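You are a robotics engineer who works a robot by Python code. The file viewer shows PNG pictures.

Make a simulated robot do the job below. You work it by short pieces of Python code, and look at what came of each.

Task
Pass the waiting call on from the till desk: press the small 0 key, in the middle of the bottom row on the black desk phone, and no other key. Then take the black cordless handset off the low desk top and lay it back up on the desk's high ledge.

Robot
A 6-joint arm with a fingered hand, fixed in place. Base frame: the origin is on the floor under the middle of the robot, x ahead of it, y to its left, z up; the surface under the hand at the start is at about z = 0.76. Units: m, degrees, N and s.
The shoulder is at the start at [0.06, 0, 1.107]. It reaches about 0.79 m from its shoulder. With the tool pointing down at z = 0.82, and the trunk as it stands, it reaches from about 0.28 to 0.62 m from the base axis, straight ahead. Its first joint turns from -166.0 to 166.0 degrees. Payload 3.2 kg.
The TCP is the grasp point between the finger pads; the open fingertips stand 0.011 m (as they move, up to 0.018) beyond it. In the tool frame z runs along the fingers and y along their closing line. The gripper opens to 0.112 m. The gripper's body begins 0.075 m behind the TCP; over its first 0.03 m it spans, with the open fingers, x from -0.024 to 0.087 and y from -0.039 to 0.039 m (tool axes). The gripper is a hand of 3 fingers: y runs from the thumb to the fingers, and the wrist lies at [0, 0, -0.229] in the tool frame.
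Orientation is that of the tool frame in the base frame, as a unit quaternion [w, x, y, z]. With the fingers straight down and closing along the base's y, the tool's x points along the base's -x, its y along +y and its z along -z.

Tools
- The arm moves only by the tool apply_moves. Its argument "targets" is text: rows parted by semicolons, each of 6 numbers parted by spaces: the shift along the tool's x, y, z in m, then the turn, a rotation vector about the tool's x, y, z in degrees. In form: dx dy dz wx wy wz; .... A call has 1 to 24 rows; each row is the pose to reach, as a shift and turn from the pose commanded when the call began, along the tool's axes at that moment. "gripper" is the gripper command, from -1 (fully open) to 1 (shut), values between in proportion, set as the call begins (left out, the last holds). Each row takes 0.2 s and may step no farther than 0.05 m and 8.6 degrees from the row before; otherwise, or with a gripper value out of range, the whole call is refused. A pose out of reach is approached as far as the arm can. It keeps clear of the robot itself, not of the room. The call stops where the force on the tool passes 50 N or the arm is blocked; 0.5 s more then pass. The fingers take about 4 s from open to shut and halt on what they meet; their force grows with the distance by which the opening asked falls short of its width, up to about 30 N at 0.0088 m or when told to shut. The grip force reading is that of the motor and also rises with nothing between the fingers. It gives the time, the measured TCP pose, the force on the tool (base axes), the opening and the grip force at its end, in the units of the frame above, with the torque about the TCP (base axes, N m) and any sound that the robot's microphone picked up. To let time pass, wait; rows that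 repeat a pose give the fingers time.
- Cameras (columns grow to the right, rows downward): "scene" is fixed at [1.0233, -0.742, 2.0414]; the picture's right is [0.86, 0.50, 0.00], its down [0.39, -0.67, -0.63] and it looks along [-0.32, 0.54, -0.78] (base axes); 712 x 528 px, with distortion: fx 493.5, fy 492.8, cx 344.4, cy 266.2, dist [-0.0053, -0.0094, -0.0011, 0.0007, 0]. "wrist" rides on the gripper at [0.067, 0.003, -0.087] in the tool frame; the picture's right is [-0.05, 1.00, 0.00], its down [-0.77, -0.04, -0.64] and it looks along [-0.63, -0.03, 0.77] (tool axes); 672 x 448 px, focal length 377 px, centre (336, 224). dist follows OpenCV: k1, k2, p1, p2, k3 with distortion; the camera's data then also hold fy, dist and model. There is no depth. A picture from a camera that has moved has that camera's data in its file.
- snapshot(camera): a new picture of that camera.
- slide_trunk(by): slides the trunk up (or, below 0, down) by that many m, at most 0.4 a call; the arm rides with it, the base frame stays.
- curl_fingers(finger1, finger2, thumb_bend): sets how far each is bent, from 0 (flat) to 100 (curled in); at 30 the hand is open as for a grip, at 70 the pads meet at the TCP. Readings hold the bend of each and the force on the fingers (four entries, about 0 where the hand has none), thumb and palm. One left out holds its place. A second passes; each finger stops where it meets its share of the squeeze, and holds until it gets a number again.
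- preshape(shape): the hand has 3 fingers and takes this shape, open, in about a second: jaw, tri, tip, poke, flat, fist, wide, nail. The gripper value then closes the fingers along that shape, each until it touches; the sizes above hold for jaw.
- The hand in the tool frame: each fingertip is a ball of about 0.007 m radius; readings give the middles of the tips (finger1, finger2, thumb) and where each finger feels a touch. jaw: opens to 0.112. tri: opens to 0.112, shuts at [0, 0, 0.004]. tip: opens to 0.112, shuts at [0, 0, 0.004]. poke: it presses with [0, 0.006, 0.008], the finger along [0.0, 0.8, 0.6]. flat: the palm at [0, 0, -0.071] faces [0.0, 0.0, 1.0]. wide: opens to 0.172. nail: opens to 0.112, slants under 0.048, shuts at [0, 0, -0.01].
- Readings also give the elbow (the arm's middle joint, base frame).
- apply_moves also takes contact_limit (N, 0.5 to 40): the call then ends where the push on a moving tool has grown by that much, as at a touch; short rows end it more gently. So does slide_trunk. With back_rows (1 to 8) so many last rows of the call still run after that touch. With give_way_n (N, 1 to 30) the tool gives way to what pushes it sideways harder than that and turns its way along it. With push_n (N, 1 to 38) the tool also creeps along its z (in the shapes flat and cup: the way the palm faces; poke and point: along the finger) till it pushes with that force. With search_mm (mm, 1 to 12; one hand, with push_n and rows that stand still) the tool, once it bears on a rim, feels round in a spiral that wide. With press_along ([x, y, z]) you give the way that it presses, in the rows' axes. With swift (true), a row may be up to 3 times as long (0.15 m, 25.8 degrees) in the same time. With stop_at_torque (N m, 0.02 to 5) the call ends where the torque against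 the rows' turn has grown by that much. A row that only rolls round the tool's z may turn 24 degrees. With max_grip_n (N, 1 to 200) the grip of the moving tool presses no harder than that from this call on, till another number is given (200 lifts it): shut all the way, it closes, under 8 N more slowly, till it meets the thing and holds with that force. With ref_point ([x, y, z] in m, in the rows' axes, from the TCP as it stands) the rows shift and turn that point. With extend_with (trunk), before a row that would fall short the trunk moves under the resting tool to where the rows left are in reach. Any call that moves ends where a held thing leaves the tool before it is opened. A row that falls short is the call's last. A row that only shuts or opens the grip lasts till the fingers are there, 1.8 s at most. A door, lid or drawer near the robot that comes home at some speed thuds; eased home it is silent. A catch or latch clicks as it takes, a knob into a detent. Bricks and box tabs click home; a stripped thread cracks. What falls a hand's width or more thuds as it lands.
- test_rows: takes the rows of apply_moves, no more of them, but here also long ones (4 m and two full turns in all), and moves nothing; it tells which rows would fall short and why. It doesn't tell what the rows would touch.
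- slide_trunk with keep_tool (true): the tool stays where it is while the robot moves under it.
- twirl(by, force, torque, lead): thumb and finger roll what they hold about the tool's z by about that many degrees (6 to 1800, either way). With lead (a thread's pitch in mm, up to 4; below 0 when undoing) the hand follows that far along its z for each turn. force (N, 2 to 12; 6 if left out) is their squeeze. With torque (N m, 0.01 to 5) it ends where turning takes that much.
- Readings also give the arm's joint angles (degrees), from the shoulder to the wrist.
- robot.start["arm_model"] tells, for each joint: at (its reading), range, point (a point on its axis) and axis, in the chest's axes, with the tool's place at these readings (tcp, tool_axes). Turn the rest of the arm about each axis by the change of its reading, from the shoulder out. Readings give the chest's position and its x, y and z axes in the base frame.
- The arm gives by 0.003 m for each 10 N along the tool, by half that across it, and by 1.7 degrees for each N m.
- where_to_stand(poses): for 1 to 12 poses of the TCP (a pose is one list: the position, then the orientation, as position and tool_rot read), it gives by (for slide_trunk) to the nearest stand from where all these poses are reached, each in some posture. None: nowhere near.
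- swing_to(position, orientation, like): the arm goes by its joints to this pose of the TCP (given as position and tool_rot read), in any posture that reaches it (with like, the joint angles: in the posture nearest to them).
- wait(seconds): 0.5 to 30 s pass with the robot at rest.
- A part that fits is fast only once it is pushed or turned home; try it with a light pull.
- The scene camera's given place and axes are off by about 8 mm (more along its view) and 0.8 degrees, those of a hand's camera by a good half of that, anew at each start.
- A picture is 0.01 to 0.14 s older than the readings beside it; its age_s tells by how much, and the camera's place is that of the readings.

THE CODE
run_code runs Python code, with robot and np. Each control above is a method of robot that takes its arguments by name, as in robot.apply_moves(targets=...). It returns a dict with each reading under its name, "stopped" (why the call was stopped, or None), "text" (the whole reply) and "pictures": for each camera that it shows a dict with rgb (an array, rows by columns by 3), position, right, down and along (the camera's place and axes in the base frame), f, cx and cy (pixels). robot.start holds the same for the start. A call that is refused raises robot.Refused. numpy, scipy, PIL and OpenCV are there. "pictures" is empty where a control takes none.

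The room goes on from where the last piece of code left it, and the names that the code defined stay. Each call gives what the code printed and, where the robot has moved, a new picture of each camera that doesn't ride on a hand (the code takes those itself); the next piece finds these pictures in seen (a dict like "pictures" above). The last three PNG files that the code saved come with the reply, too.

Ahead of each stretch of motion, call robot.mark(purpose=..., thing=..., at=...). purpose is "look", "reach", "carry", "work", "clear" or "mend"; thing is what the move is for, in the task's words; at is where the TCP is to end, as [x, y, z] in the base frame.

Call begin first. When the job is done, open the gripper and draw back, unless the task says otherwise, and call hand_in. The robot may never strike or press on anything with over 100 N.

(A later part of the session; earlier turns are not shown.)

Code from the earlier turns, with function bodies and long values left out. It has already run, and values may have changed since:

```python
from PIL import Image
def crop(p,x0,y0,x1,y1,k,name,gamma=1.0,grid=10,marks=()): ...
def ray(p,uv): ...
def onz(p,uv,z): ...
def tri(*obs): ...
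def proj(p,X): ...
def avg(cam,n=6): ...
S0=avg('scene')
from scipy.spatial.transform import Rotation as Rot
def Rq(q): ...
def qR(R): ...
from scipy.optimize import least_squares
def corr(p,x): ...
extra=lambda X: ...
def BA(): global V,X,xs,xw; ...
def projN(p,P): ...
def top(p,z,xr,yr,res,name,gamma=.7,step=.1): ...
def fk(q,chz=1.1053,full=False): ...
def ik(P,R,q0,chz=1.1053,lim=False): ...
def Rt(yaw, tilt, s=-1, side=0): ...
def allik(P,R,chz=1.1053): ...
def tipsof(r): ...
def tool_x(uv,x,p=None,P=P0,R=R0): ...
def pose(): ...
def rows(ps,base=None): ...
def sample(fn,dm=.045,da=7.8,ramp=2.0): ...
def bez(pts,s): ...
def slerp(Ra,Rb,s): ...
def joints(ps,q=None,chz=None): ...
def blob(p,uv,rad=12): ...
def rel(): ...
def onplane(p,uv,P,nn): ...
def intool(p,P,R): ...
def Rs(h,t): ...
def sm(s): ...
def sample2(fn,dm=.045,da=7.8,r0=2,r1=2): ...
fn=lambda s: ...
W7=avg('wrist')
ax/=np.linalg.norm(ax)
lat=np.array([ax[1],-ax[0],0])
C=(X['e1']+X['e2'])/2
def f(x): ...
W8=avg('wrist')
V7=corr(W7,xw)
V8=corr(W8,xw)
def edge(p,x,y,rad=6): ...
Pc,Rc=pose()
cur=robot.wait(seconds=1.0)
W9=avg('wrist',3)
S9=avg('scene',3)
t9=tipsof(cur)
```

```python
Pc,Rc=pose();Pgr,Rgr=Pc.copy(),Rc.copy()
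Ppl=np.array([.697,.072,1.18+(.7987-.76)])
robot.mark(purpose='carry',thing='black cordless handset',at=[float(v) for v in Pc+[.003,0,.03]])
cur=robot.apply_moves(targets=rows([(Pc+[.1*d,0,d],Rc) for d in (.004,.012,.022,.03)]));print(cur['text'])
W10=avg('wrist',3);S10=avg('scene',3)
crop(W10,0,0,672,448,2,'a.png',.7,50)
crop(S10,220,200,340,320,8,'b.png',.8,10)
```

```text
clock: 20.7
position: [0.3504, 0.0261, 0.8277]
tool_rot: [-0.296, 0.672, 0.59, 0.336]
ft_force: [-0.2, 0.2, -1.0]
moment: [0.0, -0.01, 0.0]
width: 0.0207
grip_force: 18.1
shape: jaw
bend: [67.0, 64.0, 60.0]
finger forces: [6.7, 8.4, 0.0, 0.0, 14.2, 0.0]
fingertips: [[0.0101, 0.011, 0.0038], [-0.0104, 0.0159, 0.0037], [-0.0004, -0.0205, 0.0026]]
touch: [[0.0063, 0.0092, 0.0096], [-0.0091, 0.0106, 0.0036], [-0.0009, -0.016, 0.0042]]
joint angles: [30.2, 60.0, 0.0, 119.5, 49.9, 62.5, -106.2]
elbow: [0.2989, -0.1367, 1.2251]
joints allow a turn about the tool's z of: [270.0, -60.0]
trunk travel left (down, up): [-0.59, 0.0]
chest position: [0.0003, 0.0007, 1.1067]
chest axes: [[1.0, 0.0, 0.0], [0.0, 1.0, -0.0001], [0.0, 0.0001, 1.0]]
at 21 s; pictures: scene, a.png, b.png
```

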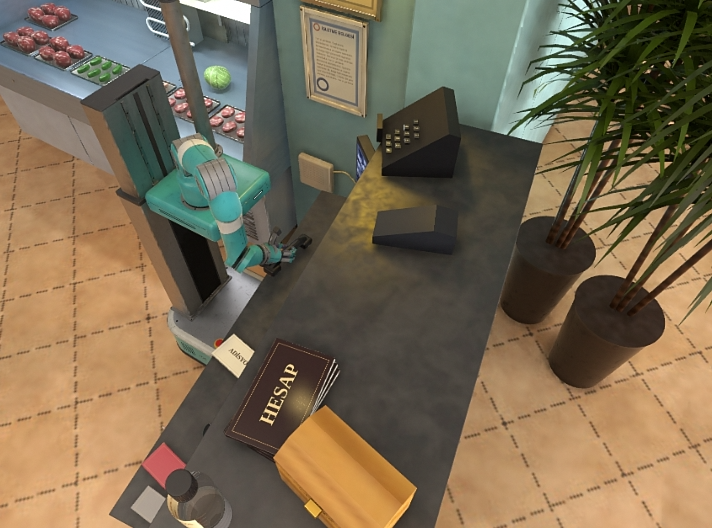

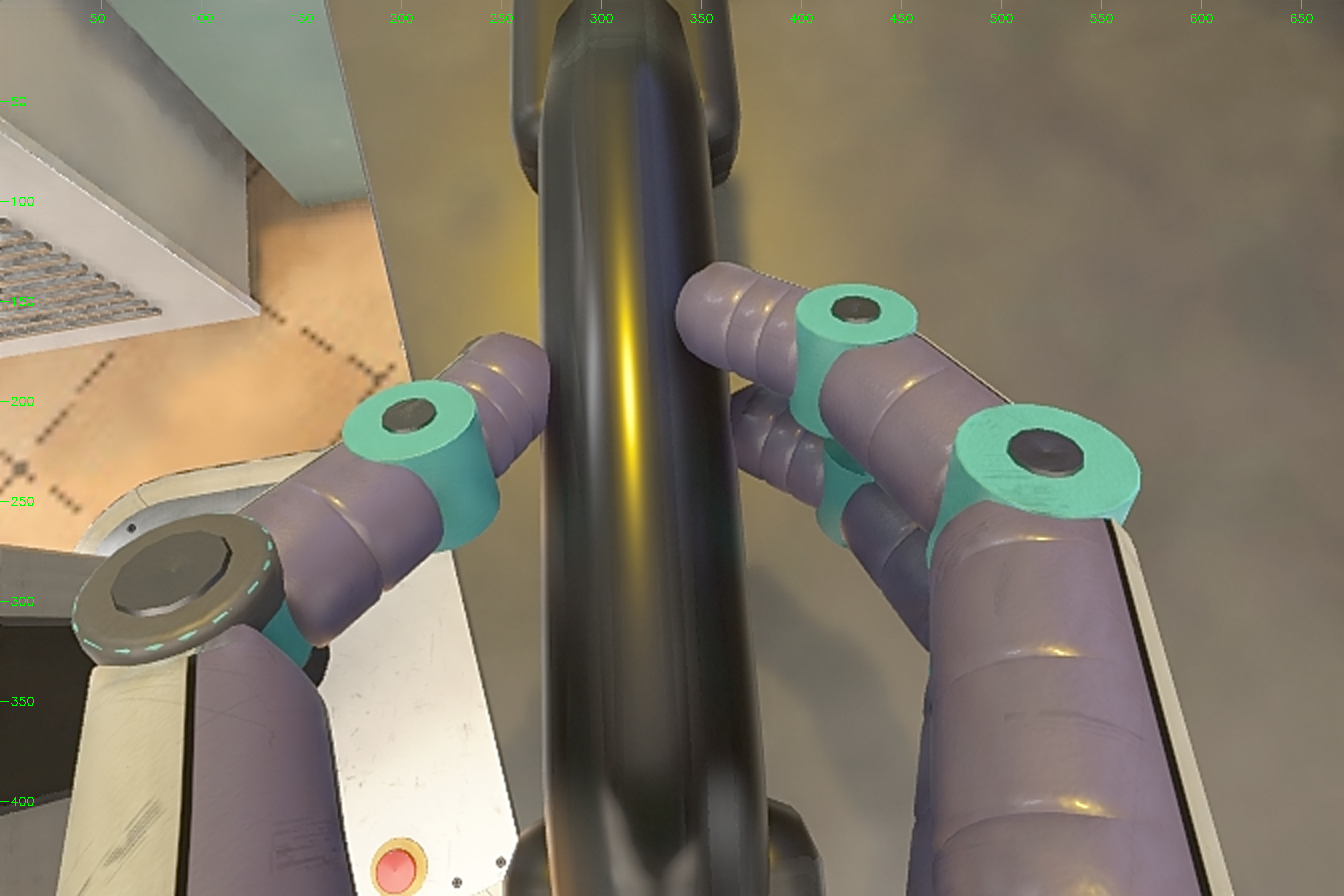

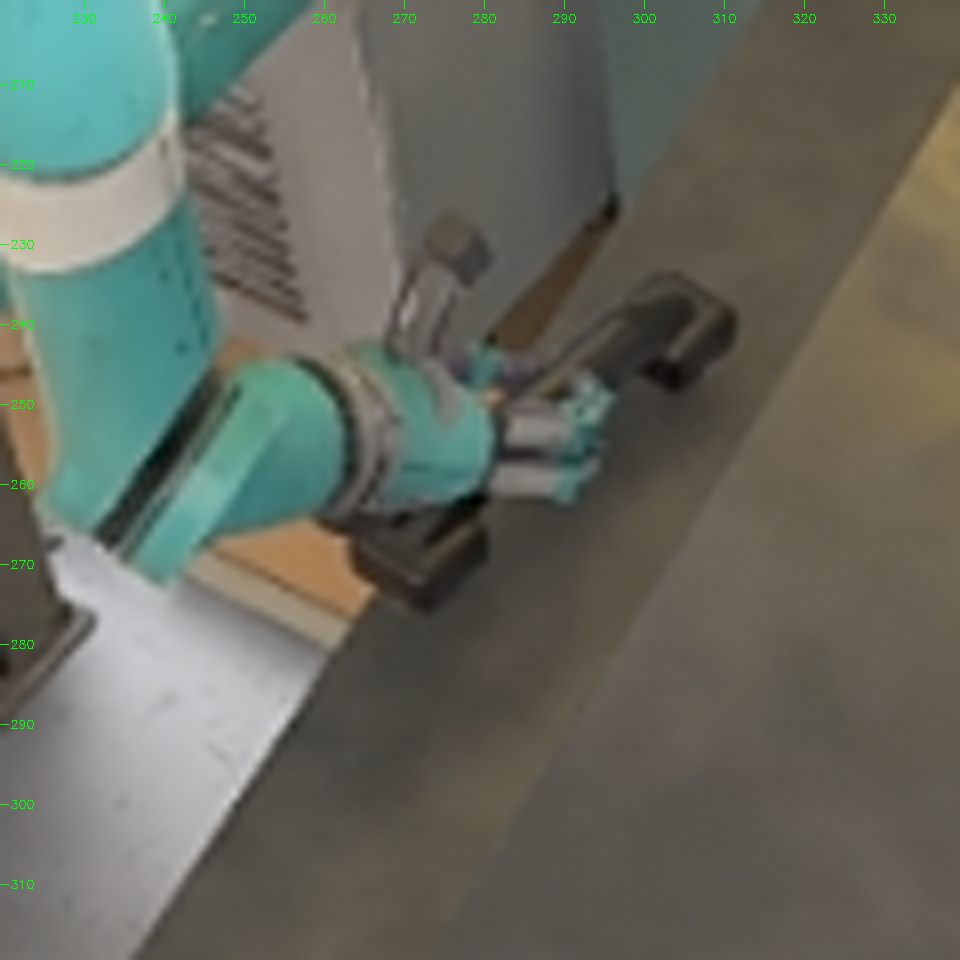

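```python
Pc,Rc=pose()
Ppp=np.array([.70,.072,1.258]);HD=19
def fn(s):
    u=sm((s-.03)/.8)
    return bez([Pc,[.385,.025,1.02],[.37,0,1.30],[.44,-.01,1.345],[.69,.068,1.305],Ppp],s),Rs(82.8+(HD-82.8)*u,53+5*sm(s/.5))
path=sample2(fn,dm=.037,da=6.5,r0=2,r1=3)
joints(path+[(np.array([.70,.072,1.212]),Rs(HD,58))])
print(len(path),robot.test_rows(targets=rows(path))['text'])
for p,R in path:
    a=R[:,2].copy();a[2]=0;a/=np.linalg.norm(a);e=p+.105*a-[0,0,.065]
    dx=(.574-.139*e[1])-e[0]-.01;dz=max(e[2]-1.18,1.14-e[2]-.065,0)
    print(e,'ledge %.3f'%np.hypot(max(dx,0),dz),'monitor %.3f'%((np.array([.45,.285])-e[:2])@[.70,.71]),'phone side %.3f'%((np.array([.611,.124])-e[:2])@[-.47,.88]))
```

```text
[0.3524 0.026  0.8393] [  30.   58.  120.   49.   63. -105.] 0.0 wrist [ 0.3295 -0.1555  0.9771]
[0.356  0.0256 0.8627] [  30.   53.  122.   46.   65. -102.] 0.0 wrist [ 0.333  -0.156   1.0003]
[0.3605 0.0247 0.8979] [ 30.  46. 123.  43.  68. -97.] 0.0 wrist [ 0.336  -0.1572  1.0349]
[0.3644 0.0234 0.9331] [ 30.  40. 124.  40.  71. -93.] 0.0 wrist [ 0.3365 -0.1587  1.0692]
[0.3682 0.0219 0.9683] [ 30.  34. 125.  37.  75. -89.] 0.0 wrist [ 0.335  -0.1602  1.1032]
[0.372  0.0202 1.0036] [ 31.  27. 125.  35.  78. -84.] 0.0 wrist [ 0.3319 -0.1615  1.137 ]
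[0.3762 0.0184 1.0387] [ 31.  22. 125.  33.  82. -79.] 0.0 wrist [ 0.3274 -0.1623  1.1706]
[0.3812 0.0166 1.0738] [ 32.  16. 124.  32.  85. -74.] 0.0 wrist [ 0.3221 -0.1623  1.2039]
[0.3875 0.0149 1.1086] [ 32.  11. 122.  32.  88. -68.] 0.0 wrist [ 0.3164 -0.161   1.2369]
[0.3956 0.0135 1.1431] [ 32.   6. 120.  33.  89. -60.] 0.0 wrist [ 0.3107 -0.1577  1.2694]
[0.4063 0.0125 1.1769] [ 32.   2. 117.  34.  89. -52.] 0.0 wrist [ 0.3062 -0.1517  1.3013]
[0.4206 0.0122 1.2093] [ 30.  -1. 114.  36.  86. -42.] 0.0 wrist [ 0.3041 -0.1421  1.332 ]
[0.4393 0.0131 1.2386] [ 28.  -3. 110.  39.  81. -30.] 0.0 wrist [ 0.3063 -0.1282  1.3602]
[0.4622 0.0155 1.2626] [ 24.  -4. 105.  40.  73. -17.] 0.0 wrist [ 0.3145 -0.1107  1.3839]
[0.4905 0.0196 1.2813] [ 19.  -3. 100.  39.  64.  -3.] 0.0 wrist [ 0.33   -0.0897  1.4026]
[0.5231 0.0257 1.2935] [13.  1. 94. 35. 56. 11.] 0.0 wrist [ 0.3526 -0.0673  1.4149]
[0.5573 0.033  1.2992] [ 8.  5. 87. 29. 49. 24.] 0.0 wrist [ 0.38   -0.0462  1.4205]
[0.5918 0.0413 1.2994] [ 5. 11. 80. 23. 46. 35.] 0.0 wrist [ 0.4104 -0.028   1.4208]
[0.6258 0.0502 1.2952] [ 2. 18. 72. 18. 45. 43.] 0.0 wrist [ 0.4424 -0.0137  1.4165]
[0.6589 0.0594 1.2865] [ 1. 25. 62. 15. 46. 46.] 0.0 wrist [ 0.4753 -0.0038  1.4078]
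[0.6824 0.0663 1.2761] [-0. 31. 55. 12. 47. 48.] 0.0 wrist [0.4987 0.0031 1.3975]
[0.6959 0.0706 1.2656] [-1. 34. 51. 12. 47. 49.] 0.0 wrist [0.5123 0.0074 1.387 ]
[0.7   0.072 1.258] [-1. 35. 52. 12. 46. 49.] 0.0 wrist [0.5164 0.0088 1.3794]
[0.7   0.072 1.212] [-1. 34. 64. 23. 34. 43.] 0.0 wrist [0.5164 0.0088 1.3334]
23 every row is in reach
fingertips at the last pose, as now bent (base frame): [[0.714, 0.067, 1.264], [0.706, 0.059, 1.247], [0.698, 0.094, 1.256]]
[0.3656 0.1302 0.7743] ledge 0.351 monitor 0.169 phone side -0.121
[0.3691 0.1298 0.7977] ledge 0.329 monitor 0.167 phone side -0.119
[0.3745 0.1288 0.8329] ledge 0.297 monitor 0.164 phone side -0.115
[0.3803 0.1272 0.8681] ledge 0.265 monitor 0.161 phone side -0.111
[0.387  0.1252 0.9033] ledge 0.234 monitor 0.158 phone side -0.106
[0.3946 0.1228 0.9386] ledge 0.205 monitor 0.154 phone side -0.101
[0.4036 0.1198 0.9737] ledge 0.176 monitor 0.150 phone side -0.094
[0.4142 0.1163 1.0088] ledge 0.149 monitor 0.145 phone side -0.086
[0.4269 0.1123 1.0436] ledge 0.125 monitor 0.139 phone side -0.076
[0.4422 0.1075 1.0781] ledge 0.107 monitor 0.131 phone side -0.065
[0.461  0.1021 1.1119] ledge 0.089 monitor 0.122 phone side -0.051
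[0.4839 0.096  1.1443] ledge 0.067 monitor 0.110 phone side -0.035
[0.5113 0.0895 1.1736] ledge 0.040 monitor 0.096 phone side -0.017
[0.5421 0.0836 1.1976] ledge 0.020 monitor 0.079 phone side 0.003
[0.5772 0.0788 1.2163] ledge 0.036 monitor 0.057 phone side 0.024
[0.6153 0.0759 1.2285] ledge 0.049 monitor 0.033 phone side 0.044
[0.6532 0.0759 1.2342] ledge 0.054 monitor 0.006 phone side 0.062
[0.6898 0.0788 1.2344] ledge 0.054 monitor -0.021 phone side 0.077
[0.725  0.0847 1.2302] ledge 0.050 monitor -0.050 phone side 0.088
[0.7582 0.0936 1.2215] ledge 0.041 monitor -0.080 phone side 0.096
[0.7816 0.1005 1.2111] ledge 0.031 monitor -0.101 phone side 0.101
[0.7952 0.1048 1.2006] ledge 0.021 monitor -0.114 phone side 0.103
[0.7993 0.1062 1.193 ] ledge 0.013 monitor -0.118 phone side 0.104
at 21 s; pictures: scene
```

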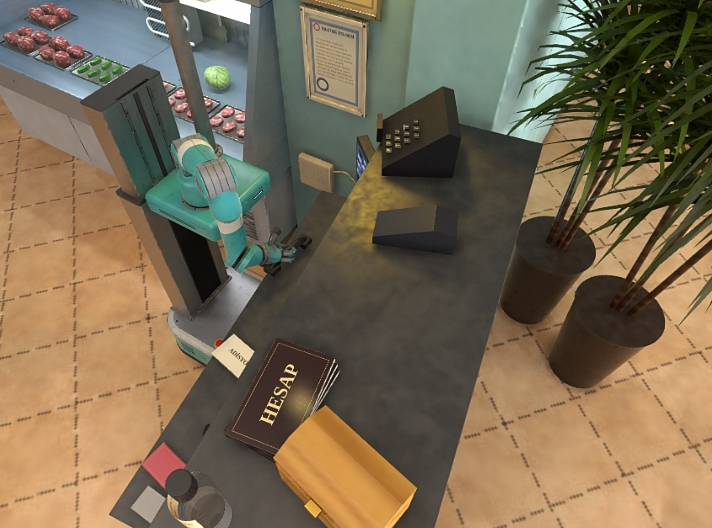

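```python
Ppp=np.array([.70,.072,1.26])
def fn(s):
    u=sm((s-.03)/.8)
    return bez([Pc,[.385,.025,1.02],[.35,-.01,1.35],[.41,-.03,1.37],[.69,.066,1.31],Ppp],s),Rs(82.8+(HD-82.8)*u,53+5*sm(s/.5))
path=sample2(fn,dm=.037,da=7,r0=2,r1=3)
cl=[]
for p,R in path[:-4]:
    a=R[:,2].copy();a[2]=0;a/=np.linalg.norm(a);e=p+.105*a-[0,0,.065]
    dx=(.574-.139*e[1])-e[0]-.01;dz=max(e[2]-1.18,1.14-e[2]-.065,0);cl.append(np.hypot(max(dx,0),dz))
print(len(path),min(cl));assert len(path)<=24 and min(cl)>.035
tt=robot.test_rows(targets=rows(path))['text'];print(tt);assert 'every row' in tt
robot.mark(purpose='carry',thing='black cordless handset',at=[float(v) for v in Ppp])
cur=robot.apply_moves(targets=rows(path));print(cur['text'])
W11=avg('wrist',4);S11=avg('scene',6)
crop(W11,0,0,672,448,2,'a.png',.7,50)
crop(S11,330,130,470,260,8,'b.png',.7,10)
```

```text
24 0.05246033590667492
every row is in reach
fingertips at the last pose, as now bent (base frame): [[0.714, 0.067, 1.266], [0.706, 0.059, 1.249], [0.698, 0.094, 1.258]]
clock: 26.0
position: [0.7044, 0.0745, 1.2583]
tool_rot: [-0.082, 0.864, 0.147, 0.474]
ft_force: [-0.4, -1.6, -0.8]
moment: [0.0, 0.01, 0.03]
width: 0.02
grip_force: 18.3
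shape: jaw
bend: [68.0, 64.0, 60.0]
finger forces: [6.5, 9.4, 0.0, 0.0, 14.6, 0.0]
fingertips: [[0.0096, 0.0099, 0.0041], [-0.0092, 0.0153, 0.0037], [-0.0004, -0.0205, 0.0026]]
touch: [[0.0058, 0.0089, 0.0095], [-0.0083, 0.0104, 0.0036], [-0.0008, -0.0163, 0.0042]]
joint angles: [-1.2, 37.0, 0.0, 47.7, 10.8, 48.4, 49.4]
elbow: [0.2664, 0.0022, 1.3248]
joints allow a turn about the tool's z of: [120.0, -220.0]
trunk travel left (down, up): [-0.59, 0.0]
chest position: [0.0005, 0.0007, 1.1067]
chest axes: [[1.0, 0.0, -0.0003], [0.0, 1.0, -0.0001], [0.0003, 0.0001, 1.0]]
at 26 s; pictures: scene, a.png, b.png
```

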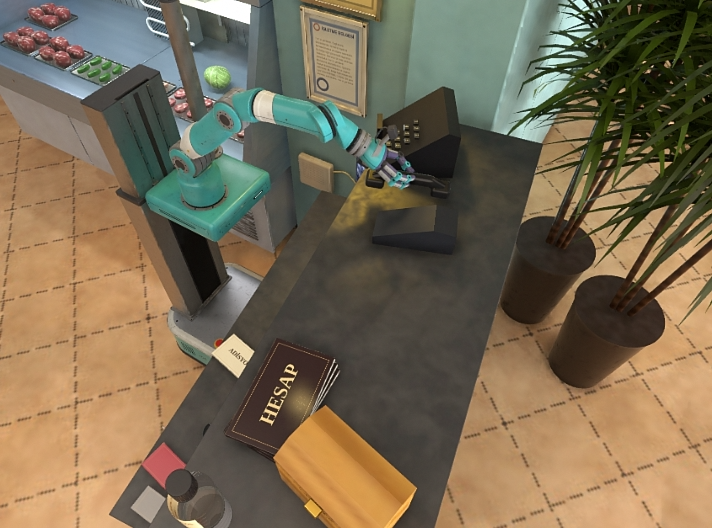

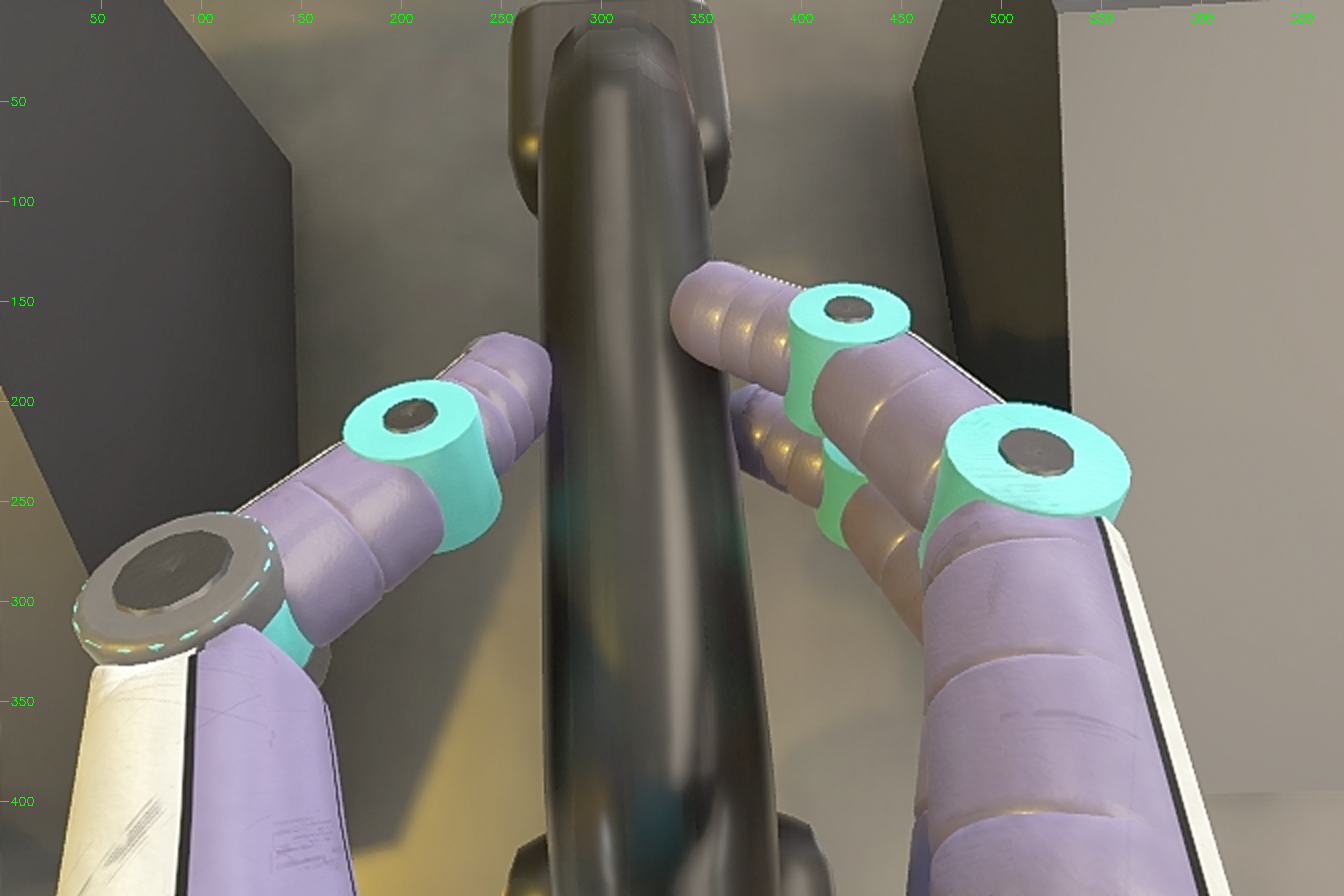

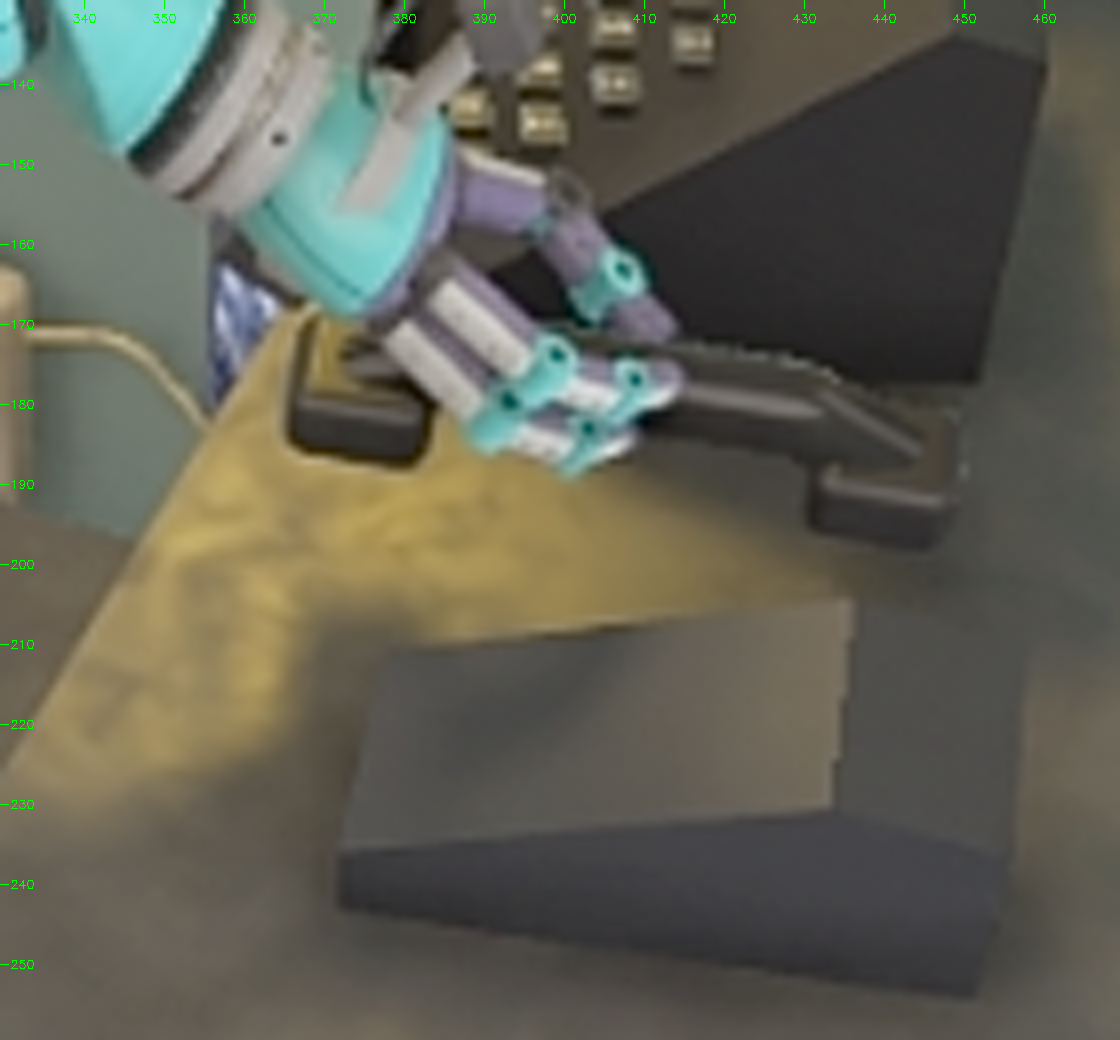

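```python
V11=corr(W11,xw);VS=corr(S11,xs)
E2,e=tri((V11,(305,12)),(VS,(444.7,185)));print('e2',E2,e)
Pc,Rc=pose();tp=tipsof(cur);print(np.array(tp))
# handset frame: x along, y left, z up, origin on its base; handle axis 0.0365 up, radius .0133
def fit(Vw_,Vs_,wl,sp,wp,x0):
    def f(x):
        R=Rot.from_euler('ZYX',x[3:],degrees=True).as_matrix();r_=[]
        for P,uv in sp: r_+=list((proj(Vs_,x[:3]+R@P)-uv)/.8)
        for P,uv in wp: r_+=list((proj(Vw_,x[:3]+R@P)-uv)/2)
        for uv in wl:
            o,d=ray(Vw_,uv);m=np.cross(d,R[:,0]);m/=np.linalg.norm(m);r_.append((abs((x[:3]+R@[0,0,.0365]-o)@m)-.0133)/.0004)
        return r_
    o=least_squares(f,x0);return o
def hs(uv,z,p=V['W7']):
    P=onz(p,uv,z)-[C[0],C[1],.76];return np.array([P@ax,-P@lat,P[2]])
cL=hs((293,331),.78);cR=hs((371.5,329),.78);print(cL,cR)
o=fit(V11,VS,[(269.5,120),(355,120),(272,300),(376,300),(272.5,380),(386,380)],
 [(np.array([.086,0,.027]),(444.7,185)),(np.array([-.086,0,.027]),(372,174)),(np.array([.096,-.017,.025]),(447.3,192)),(np.array([-.096,-.017,.025]),(367,179.5))],
 [(np.array([.086,0,.027]),(305,12)),(cL,(259,424)),(cR,(404,413))],[.704,.078,1.22,19,0,0])
print(o.x,np.round(o.fun,1));H=o.x
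Rh=Rot.from_euler('ZYX',H[3:],degrees=True).as_matrix()
print('feet',H[:3]+Rh@[.097,0,0],H[:3]+Rh@[-.097,0,0])
print('wedge',onz(V11,(456,44),1.18),onz(V11,(478,178),1.18),'phone',onz(V11,(145,82),1.18),onz(V11,(149,220),1.18))
```

```text
e2 [0.7817 0.1082 1.2403] [0.0016382836024434763, 0.0016382836024435106]
[[0.7158 0.068  1.2642]
 [0.7078 0.0595 1.2485]
 [0.6995 0.0945 1.2566]]
[-0.0572  0.0196  0.02  ] [-0.0571 -0.0187  0.02  ]
[ 0.7017  0.0753  1.2175 22.5457  4.4885  2.2908] [-0.1  2.1 -0.4  1.3  1.4  1.5 -0.6  0.7  0.1 -0.6  0.1  0.8 -0.3 -0.2
 -1.  -0.4 -0.9 -0.7 -0.5 -0.4]
feet [0.791  0.1123 1.2099] [0.6124 0.0382 1.2251]
wedge [0.8399 0.0457 1.18  ] [0.7634 0.018  1.18  ] phone [0.768  0.2048 1.18  ] [0.6952 0.1661 1.18  ]
at 26 s; pictures: none, as the robot has not moved
```

```python
Rh2=Rot.from_euler('z',22.5,degrees=True).as_matrix();D=Rh2@Rh.T
def placed(c,u):
    Du=slerp(np.eye(3),D,u);return np.array(c)+Du@(Pc-H[:3]),Du@Rc
tgt=np.array([.707,.083,1.18])
path=[]
for h,u in [(.034,.15),(.028,.45),(.021,.75),(.014,.95),(.009,1),(.005,1),(.003,1),(.0015,1),(0,1),(-.0012,1),(-.0024,1),(-.0036,1),(-.005,1)]:
    c=H[:3]+(tgt-H[:3])*u;c[2]=1.18+h;path.append(placed(c,u))
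tt=robot.test_rows(targets=rows(path))['text'];print(tt);assert 'every row' in tt
robot.mark(purpose='carry',thing='black cordless handset',at=[float(v) for v in placed(tgt,1)[0]])
cur=robot.apply_moves(targets=rows(path),contact_limit=3);print(cur['text'],placed(tgt,1)[0])
W12=avg('wrist',4);S12=avg('scene',6)
crop(W12,0,0,672,448,2,'a.png',.7,50)
crop(S12,330,130,470,260,8,'b.png',.7,10,[proj(VS,tgt+Rh2@[a,-.018,0]) for a in(-.094,-.058,.058,.094)])
```

```text
every row is in reach
fingertips at the last pose, as now bent (base frame): [[0.715, 0.076, 1.224], [0.708, 0.068, 1.207], [0.7, 0.102, 1.215]]
clock: 29.5
position: [0.704, 0.0819, 1.22]
tool_rot: [-0.071, 0.842, 0.153, 0.512]
ft_force: [0.9, -0.7, 0.9]
moment: [-0.04, -0.02, 0.0]
width: 0.02
grip_force: 18.4
shape: jaw
bend: [68.0, 64.0, 60.0]
finger forces: [7.7, 9.7, 0.0, 0.0, 14.7, 0.0]
fingertips: [[0.0096, 0.0099, 0.0041], [-0.0092, 0.0153, 0.0037], [-0.0004, -0.0205, 0.0026]]
touch: [[0.0062, 0.0081, 0.0102], [-0.0089, 0.0108, 0.0034], [-0.0011, -0.0154, 0.0039]]
joint angles: [-2.5, 32.6, 0.0, 67.4, 30.8, 26.5, 38.2]
elbow: [0.2481, 0.0088, 1.3404]
joints allow a turn about the tool's z of: [130.0, -210.0]
trunk travel left (down, up): [-0.59, 0.0]
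chest position: [0.0003, 0.0006, 1.1067]
chest axes: [[1.0, 0.0, 0.0], [0.0, 1.0, 0.0], [0.0, 0.0, 1.0]]
stopped in row 13: the force on the tool changed by as much as was asked; the commanded pose now lies on the row's line, as far along as the tool got [0.7061 0.0825 1.2209]
at 30 s; pictures: scene, a.png, b.png
```

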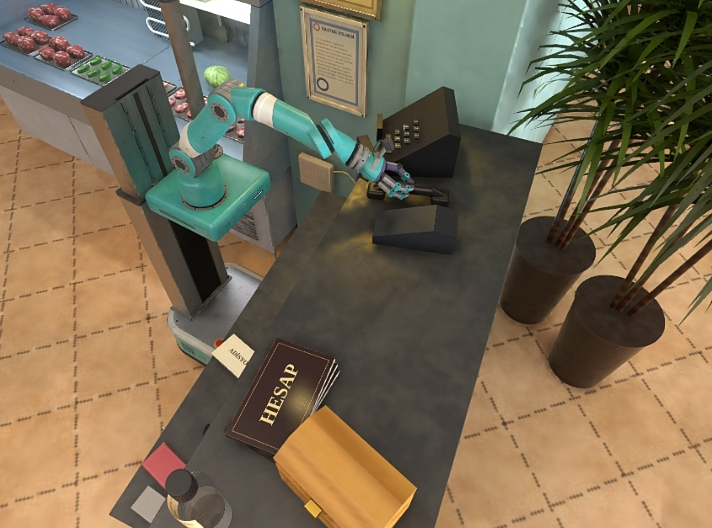

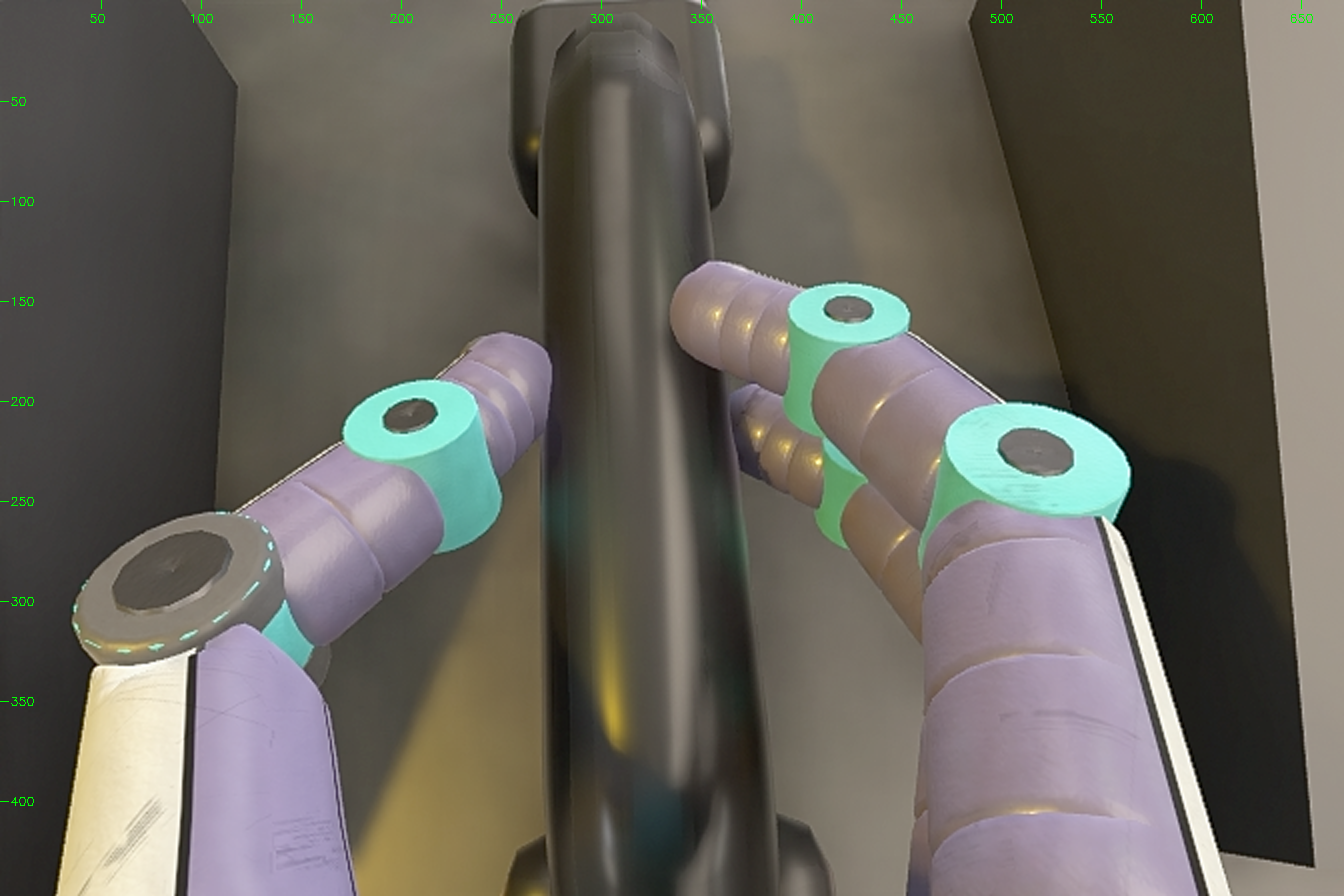

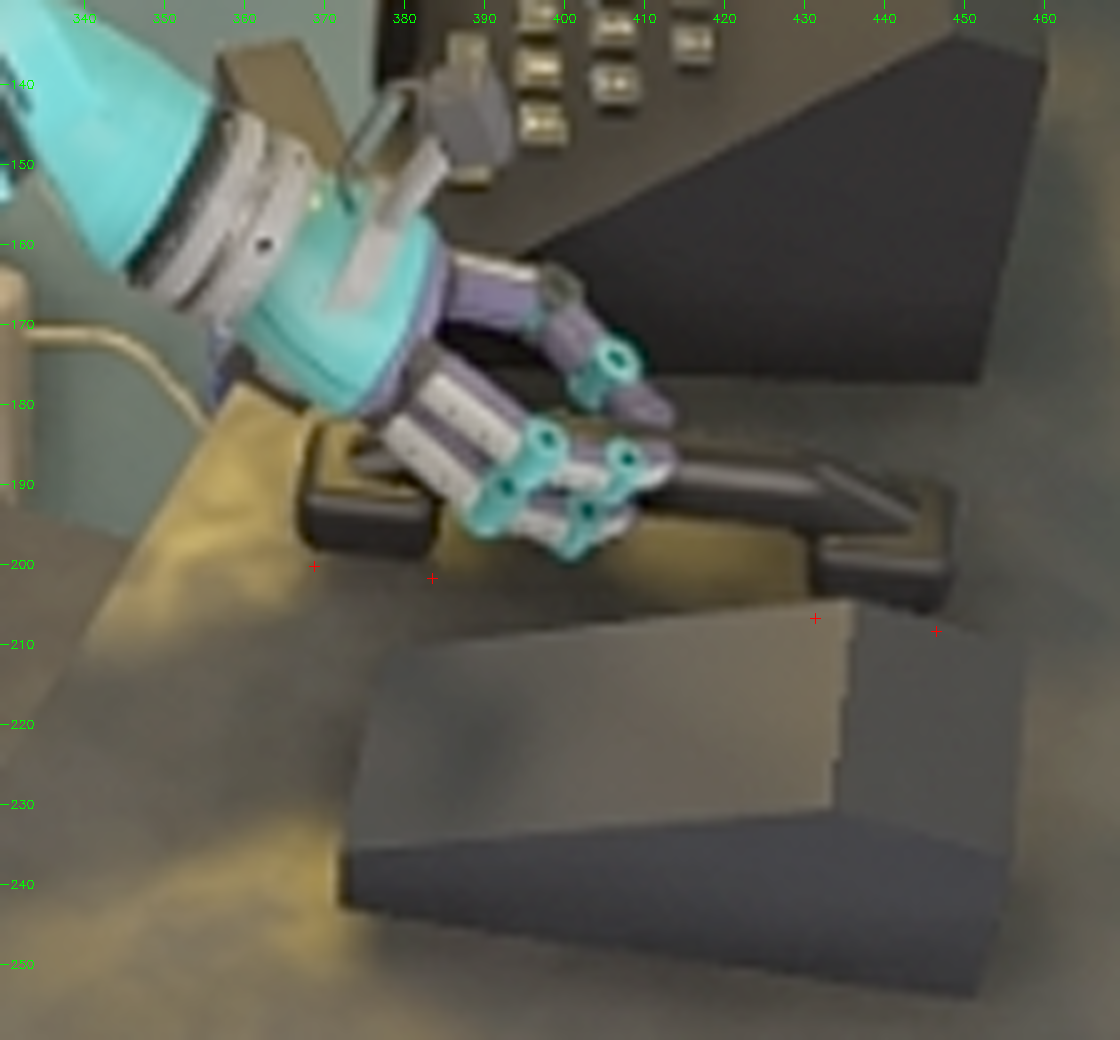

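```python
Pc,Rc=pose()
robot.mark(purpose='clear',thing='black cordless handset',at=[float(v) for v in Pc])
cur=robot.apply_moves(targets='0 0 0 0 0 0',gripper=0);print(cur['text'])
W13=avg('wrist',2);S13=avg('scene',4)
crop(W13,0,0,672,448,2,'a.png',.7,50)
crop(S13,330,130,470,260,8,'b.png',.7,10)
```

```text
clock: 30.9
position: [0.704, 0.0821, 1.2198]
tool_rot: [-0.071, 0.843, 0.151, 0.512]
ft_force: [0.0, 0.0, 0.5]
mean force: [0.06, -0.26, 0.36]
moment: [0.0, -0.01, -0.02]
width: 0.0558
grip_force: 0.0
shape: jaw
bend: [50.0, 50.0, 50.0]
finger forces: [0.0, 0.0, 0.0, 0.0, 0.1, 0.0]
fingertips: [[0.0095, 0.0349, 0.0043], [-0.0105, 0.0346, 0.0057], [-0.0004, -0.0367, 0.0038]]
joint angles: [-2.5, 32.7, 0.0, 67.4, 30.8, 26.6, 38.3]
elbow: [0.2481, 0.0088, 1.3404]
joints allow a turn about the tool's z of: [130.0, -210.0]
trunk travel left (down, up): [-0.59, 0.0]
chest position: [0.0003, 0.0007, 1.1067]
chest axes: [[1.0, 0.0, 0.0], [0.0, 1.0, -0.0001], [0.0, 0.0001, 1.0]]
at 31 s; pictures: scene, a.png, b.png
```

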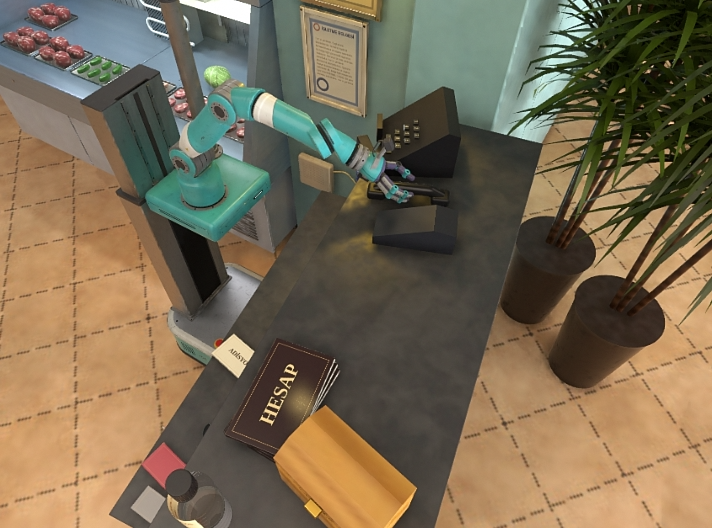

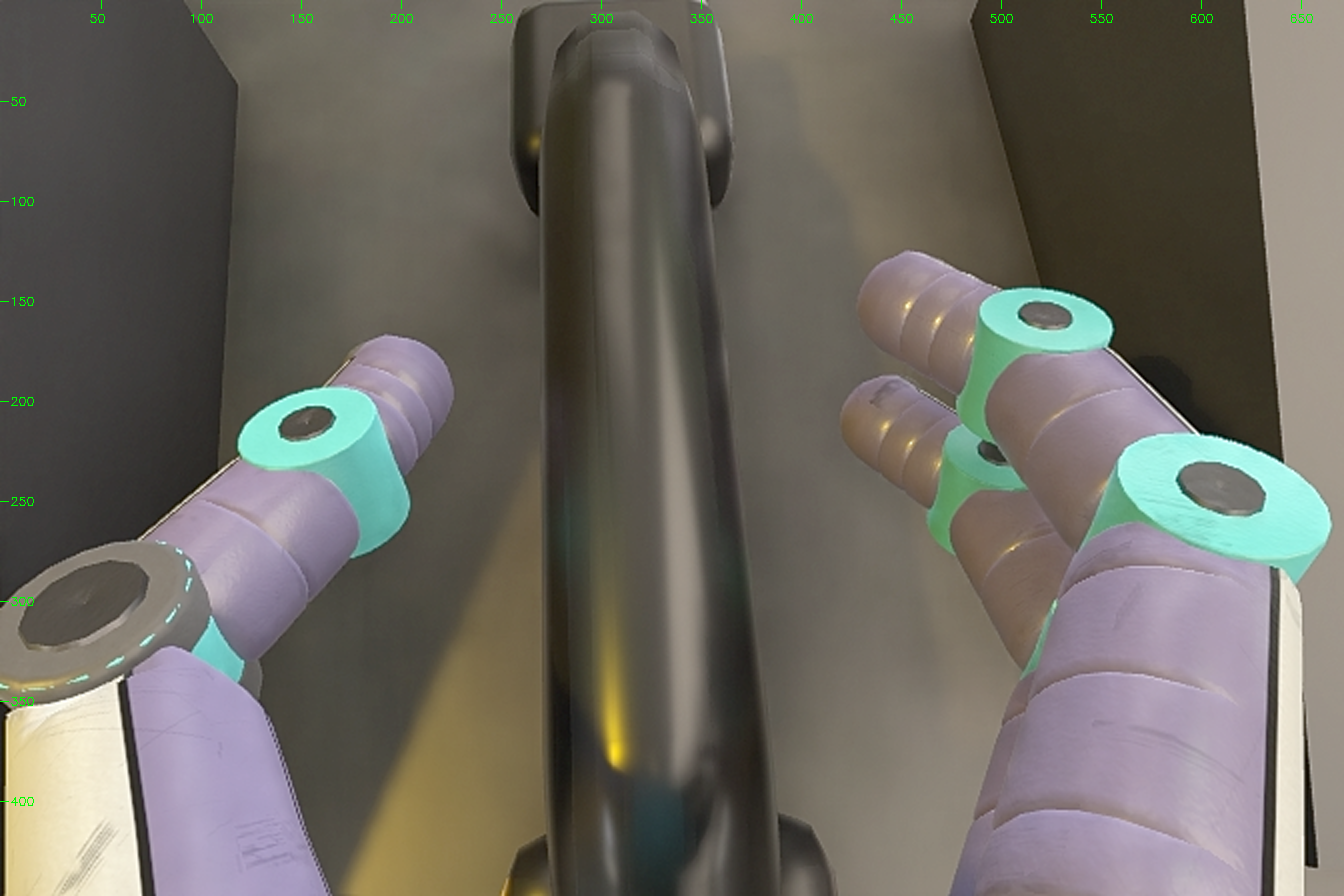

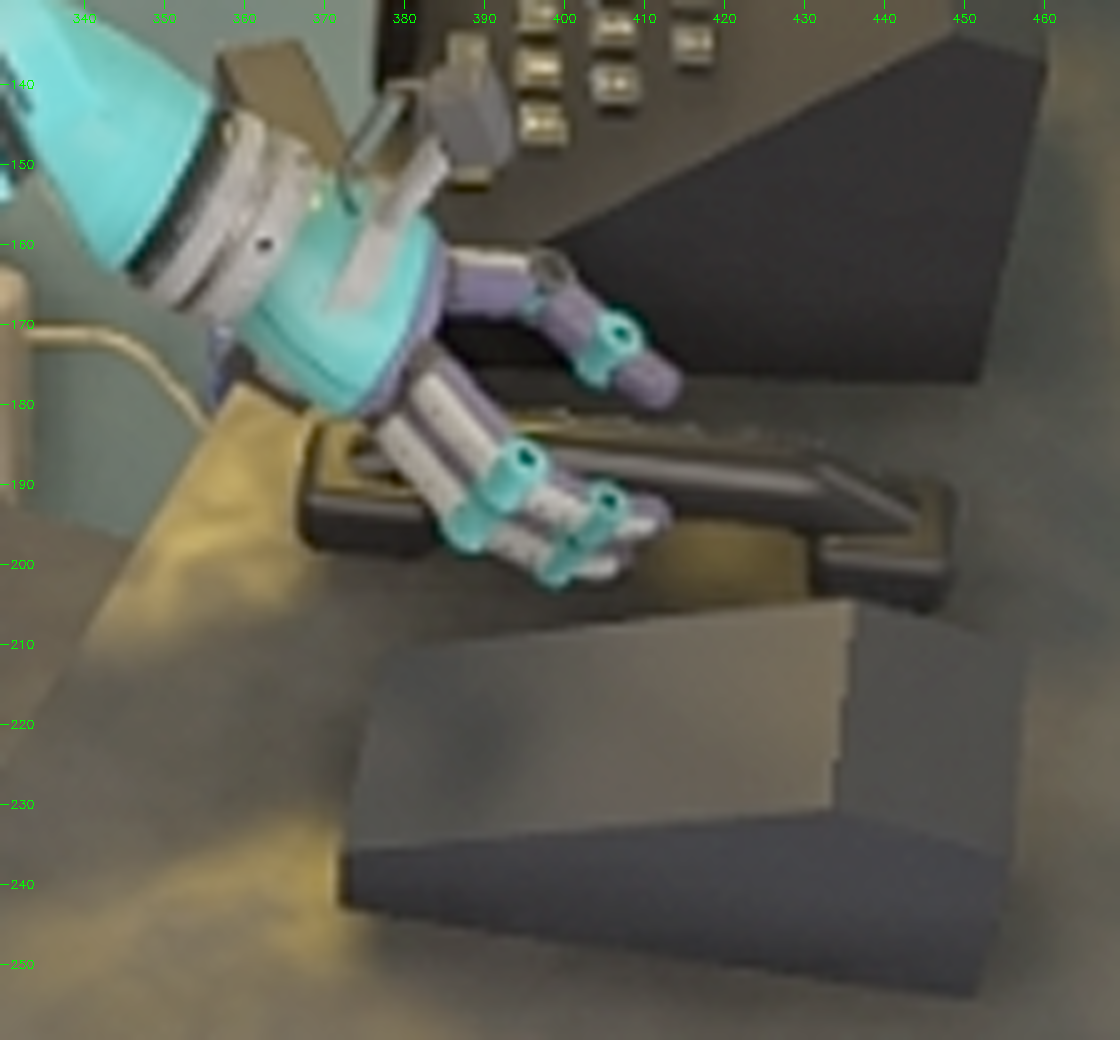

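```python
Pc,Rc=pose();b=np.array([np.cos(np.radians(21)),np.sin(np.radians(21)),0])
Pe=Pc-.15*b+[0,0,.14]
path=sample2(lambda s:(bez([Pc,Pc-.03*b+[0,0,.08],Pe],s),Rc),dm=.04,r0=2,r1=2)
tt=robot.test_rows(targets=rows(path))['text'];print(tt);assert 'every row' in tt
robot.mark(purpose='clear',thing='black cordless handset',at=[float(v) for v in Pe])
cur=robot.apply_moves(targets=rows(path),gripper=-1);print(cur['text'])
W14=avg('wrist',2);S14=avg('scene',6)
crop(W14,0,0,672,448,2,'a.png',.7,50)
crop(S14,330,80,490,270,6,'b.png',.7,10)
Image.fromarray(np.clip(np.abs(S14['rgb'].astype(int)-S0['rgb'])*4,0,255).astype(np.uint8)).save('c.png')
```

```text
every row is in reach
fingertips at the last pose, as now bent (base frame): [[0.584, -0.001, 1.367], [0.575, -0.004, 1.349], [0.555, 0.064, 1.356]]
clock: 33.1
position: [0.5617, 0.0298, 1.358]
tool_rot: [-0.071, 0.843, 0.151, 0.512]
ft_force: [-0.1, -0.2, 0.8]
moment: [0.0, 0.01, 0.0]
width: 0.1106
grip_force: 0.1
shape: jaw
bend: [30.0, 30.0, 31.0]
finger forces: [0.0, 0.1, 0.0, 0.1, 0.0, 0.0]
fingertips: [[0.0101, 0.0637, 0.0045], [-0.0094, 0.0634, 0.0047], [0.0003, -0.0641, 0.0036]]
joint angles: [6.3, 4.3, 0.0, 78.6, 20.3, 49.0, 37.1]
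elbow: [0.1174, -0.0061, 1.3994]
joints allow a turn about the tool's z of: [130.0, -210.0]
trunk travel left (down, up): [-0.59, 0.0]
chest position: [0.0004, 0.0007, 1.1067]
chest axes: [[1.0, 0.0, -0.0001], [0.0, 1.0, -0.0001], [0.0001, 0.0001, 1.0]]
at 33 s; pictures: scene, a.png, b.png, c.png
```

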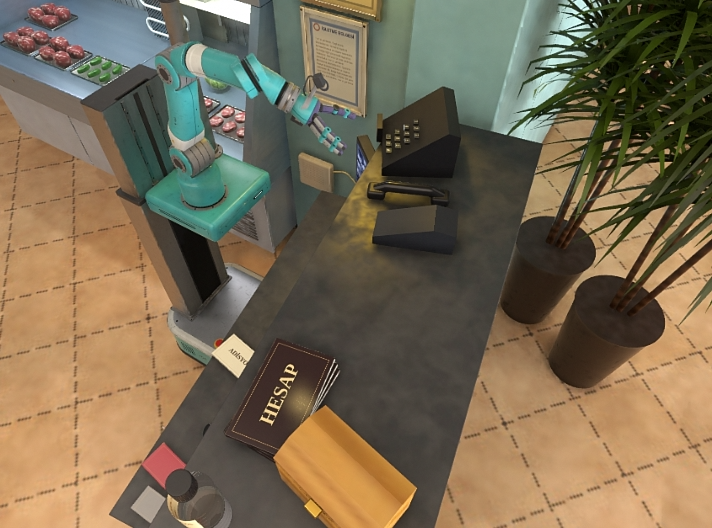

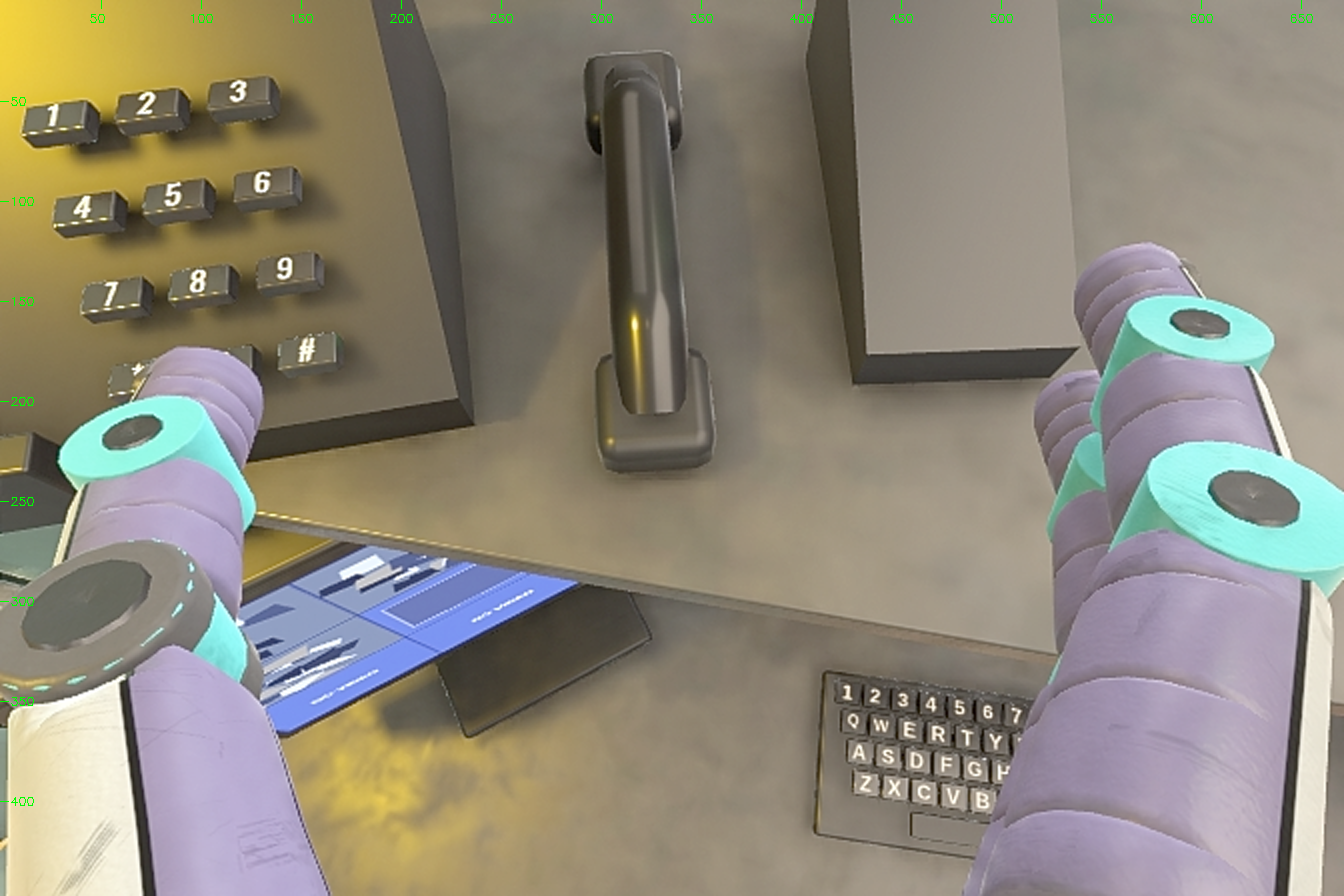

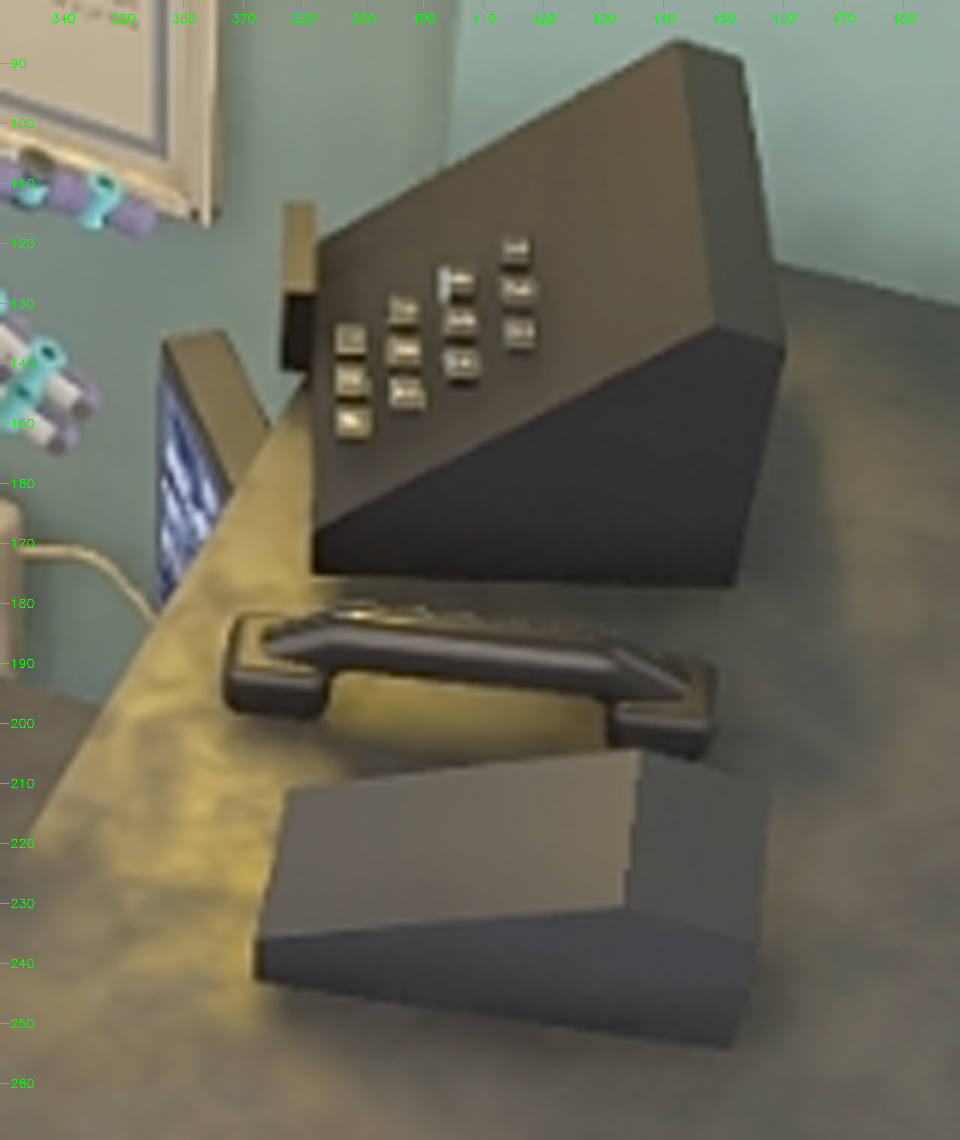

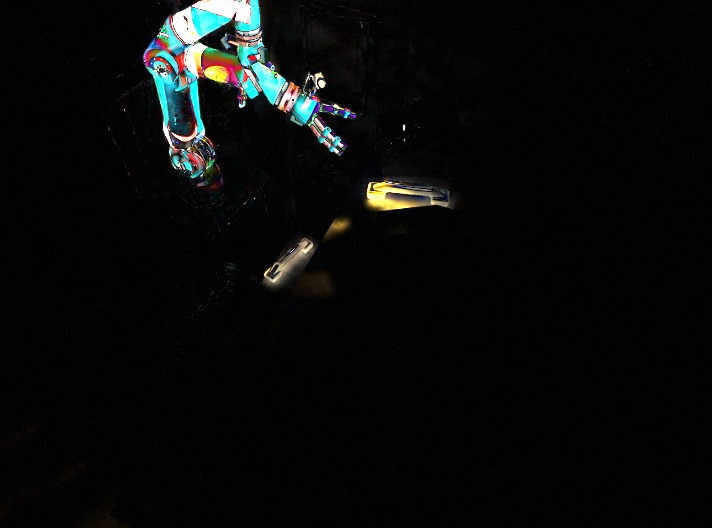

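Request:
hand_in()

```text
Handed in.
```

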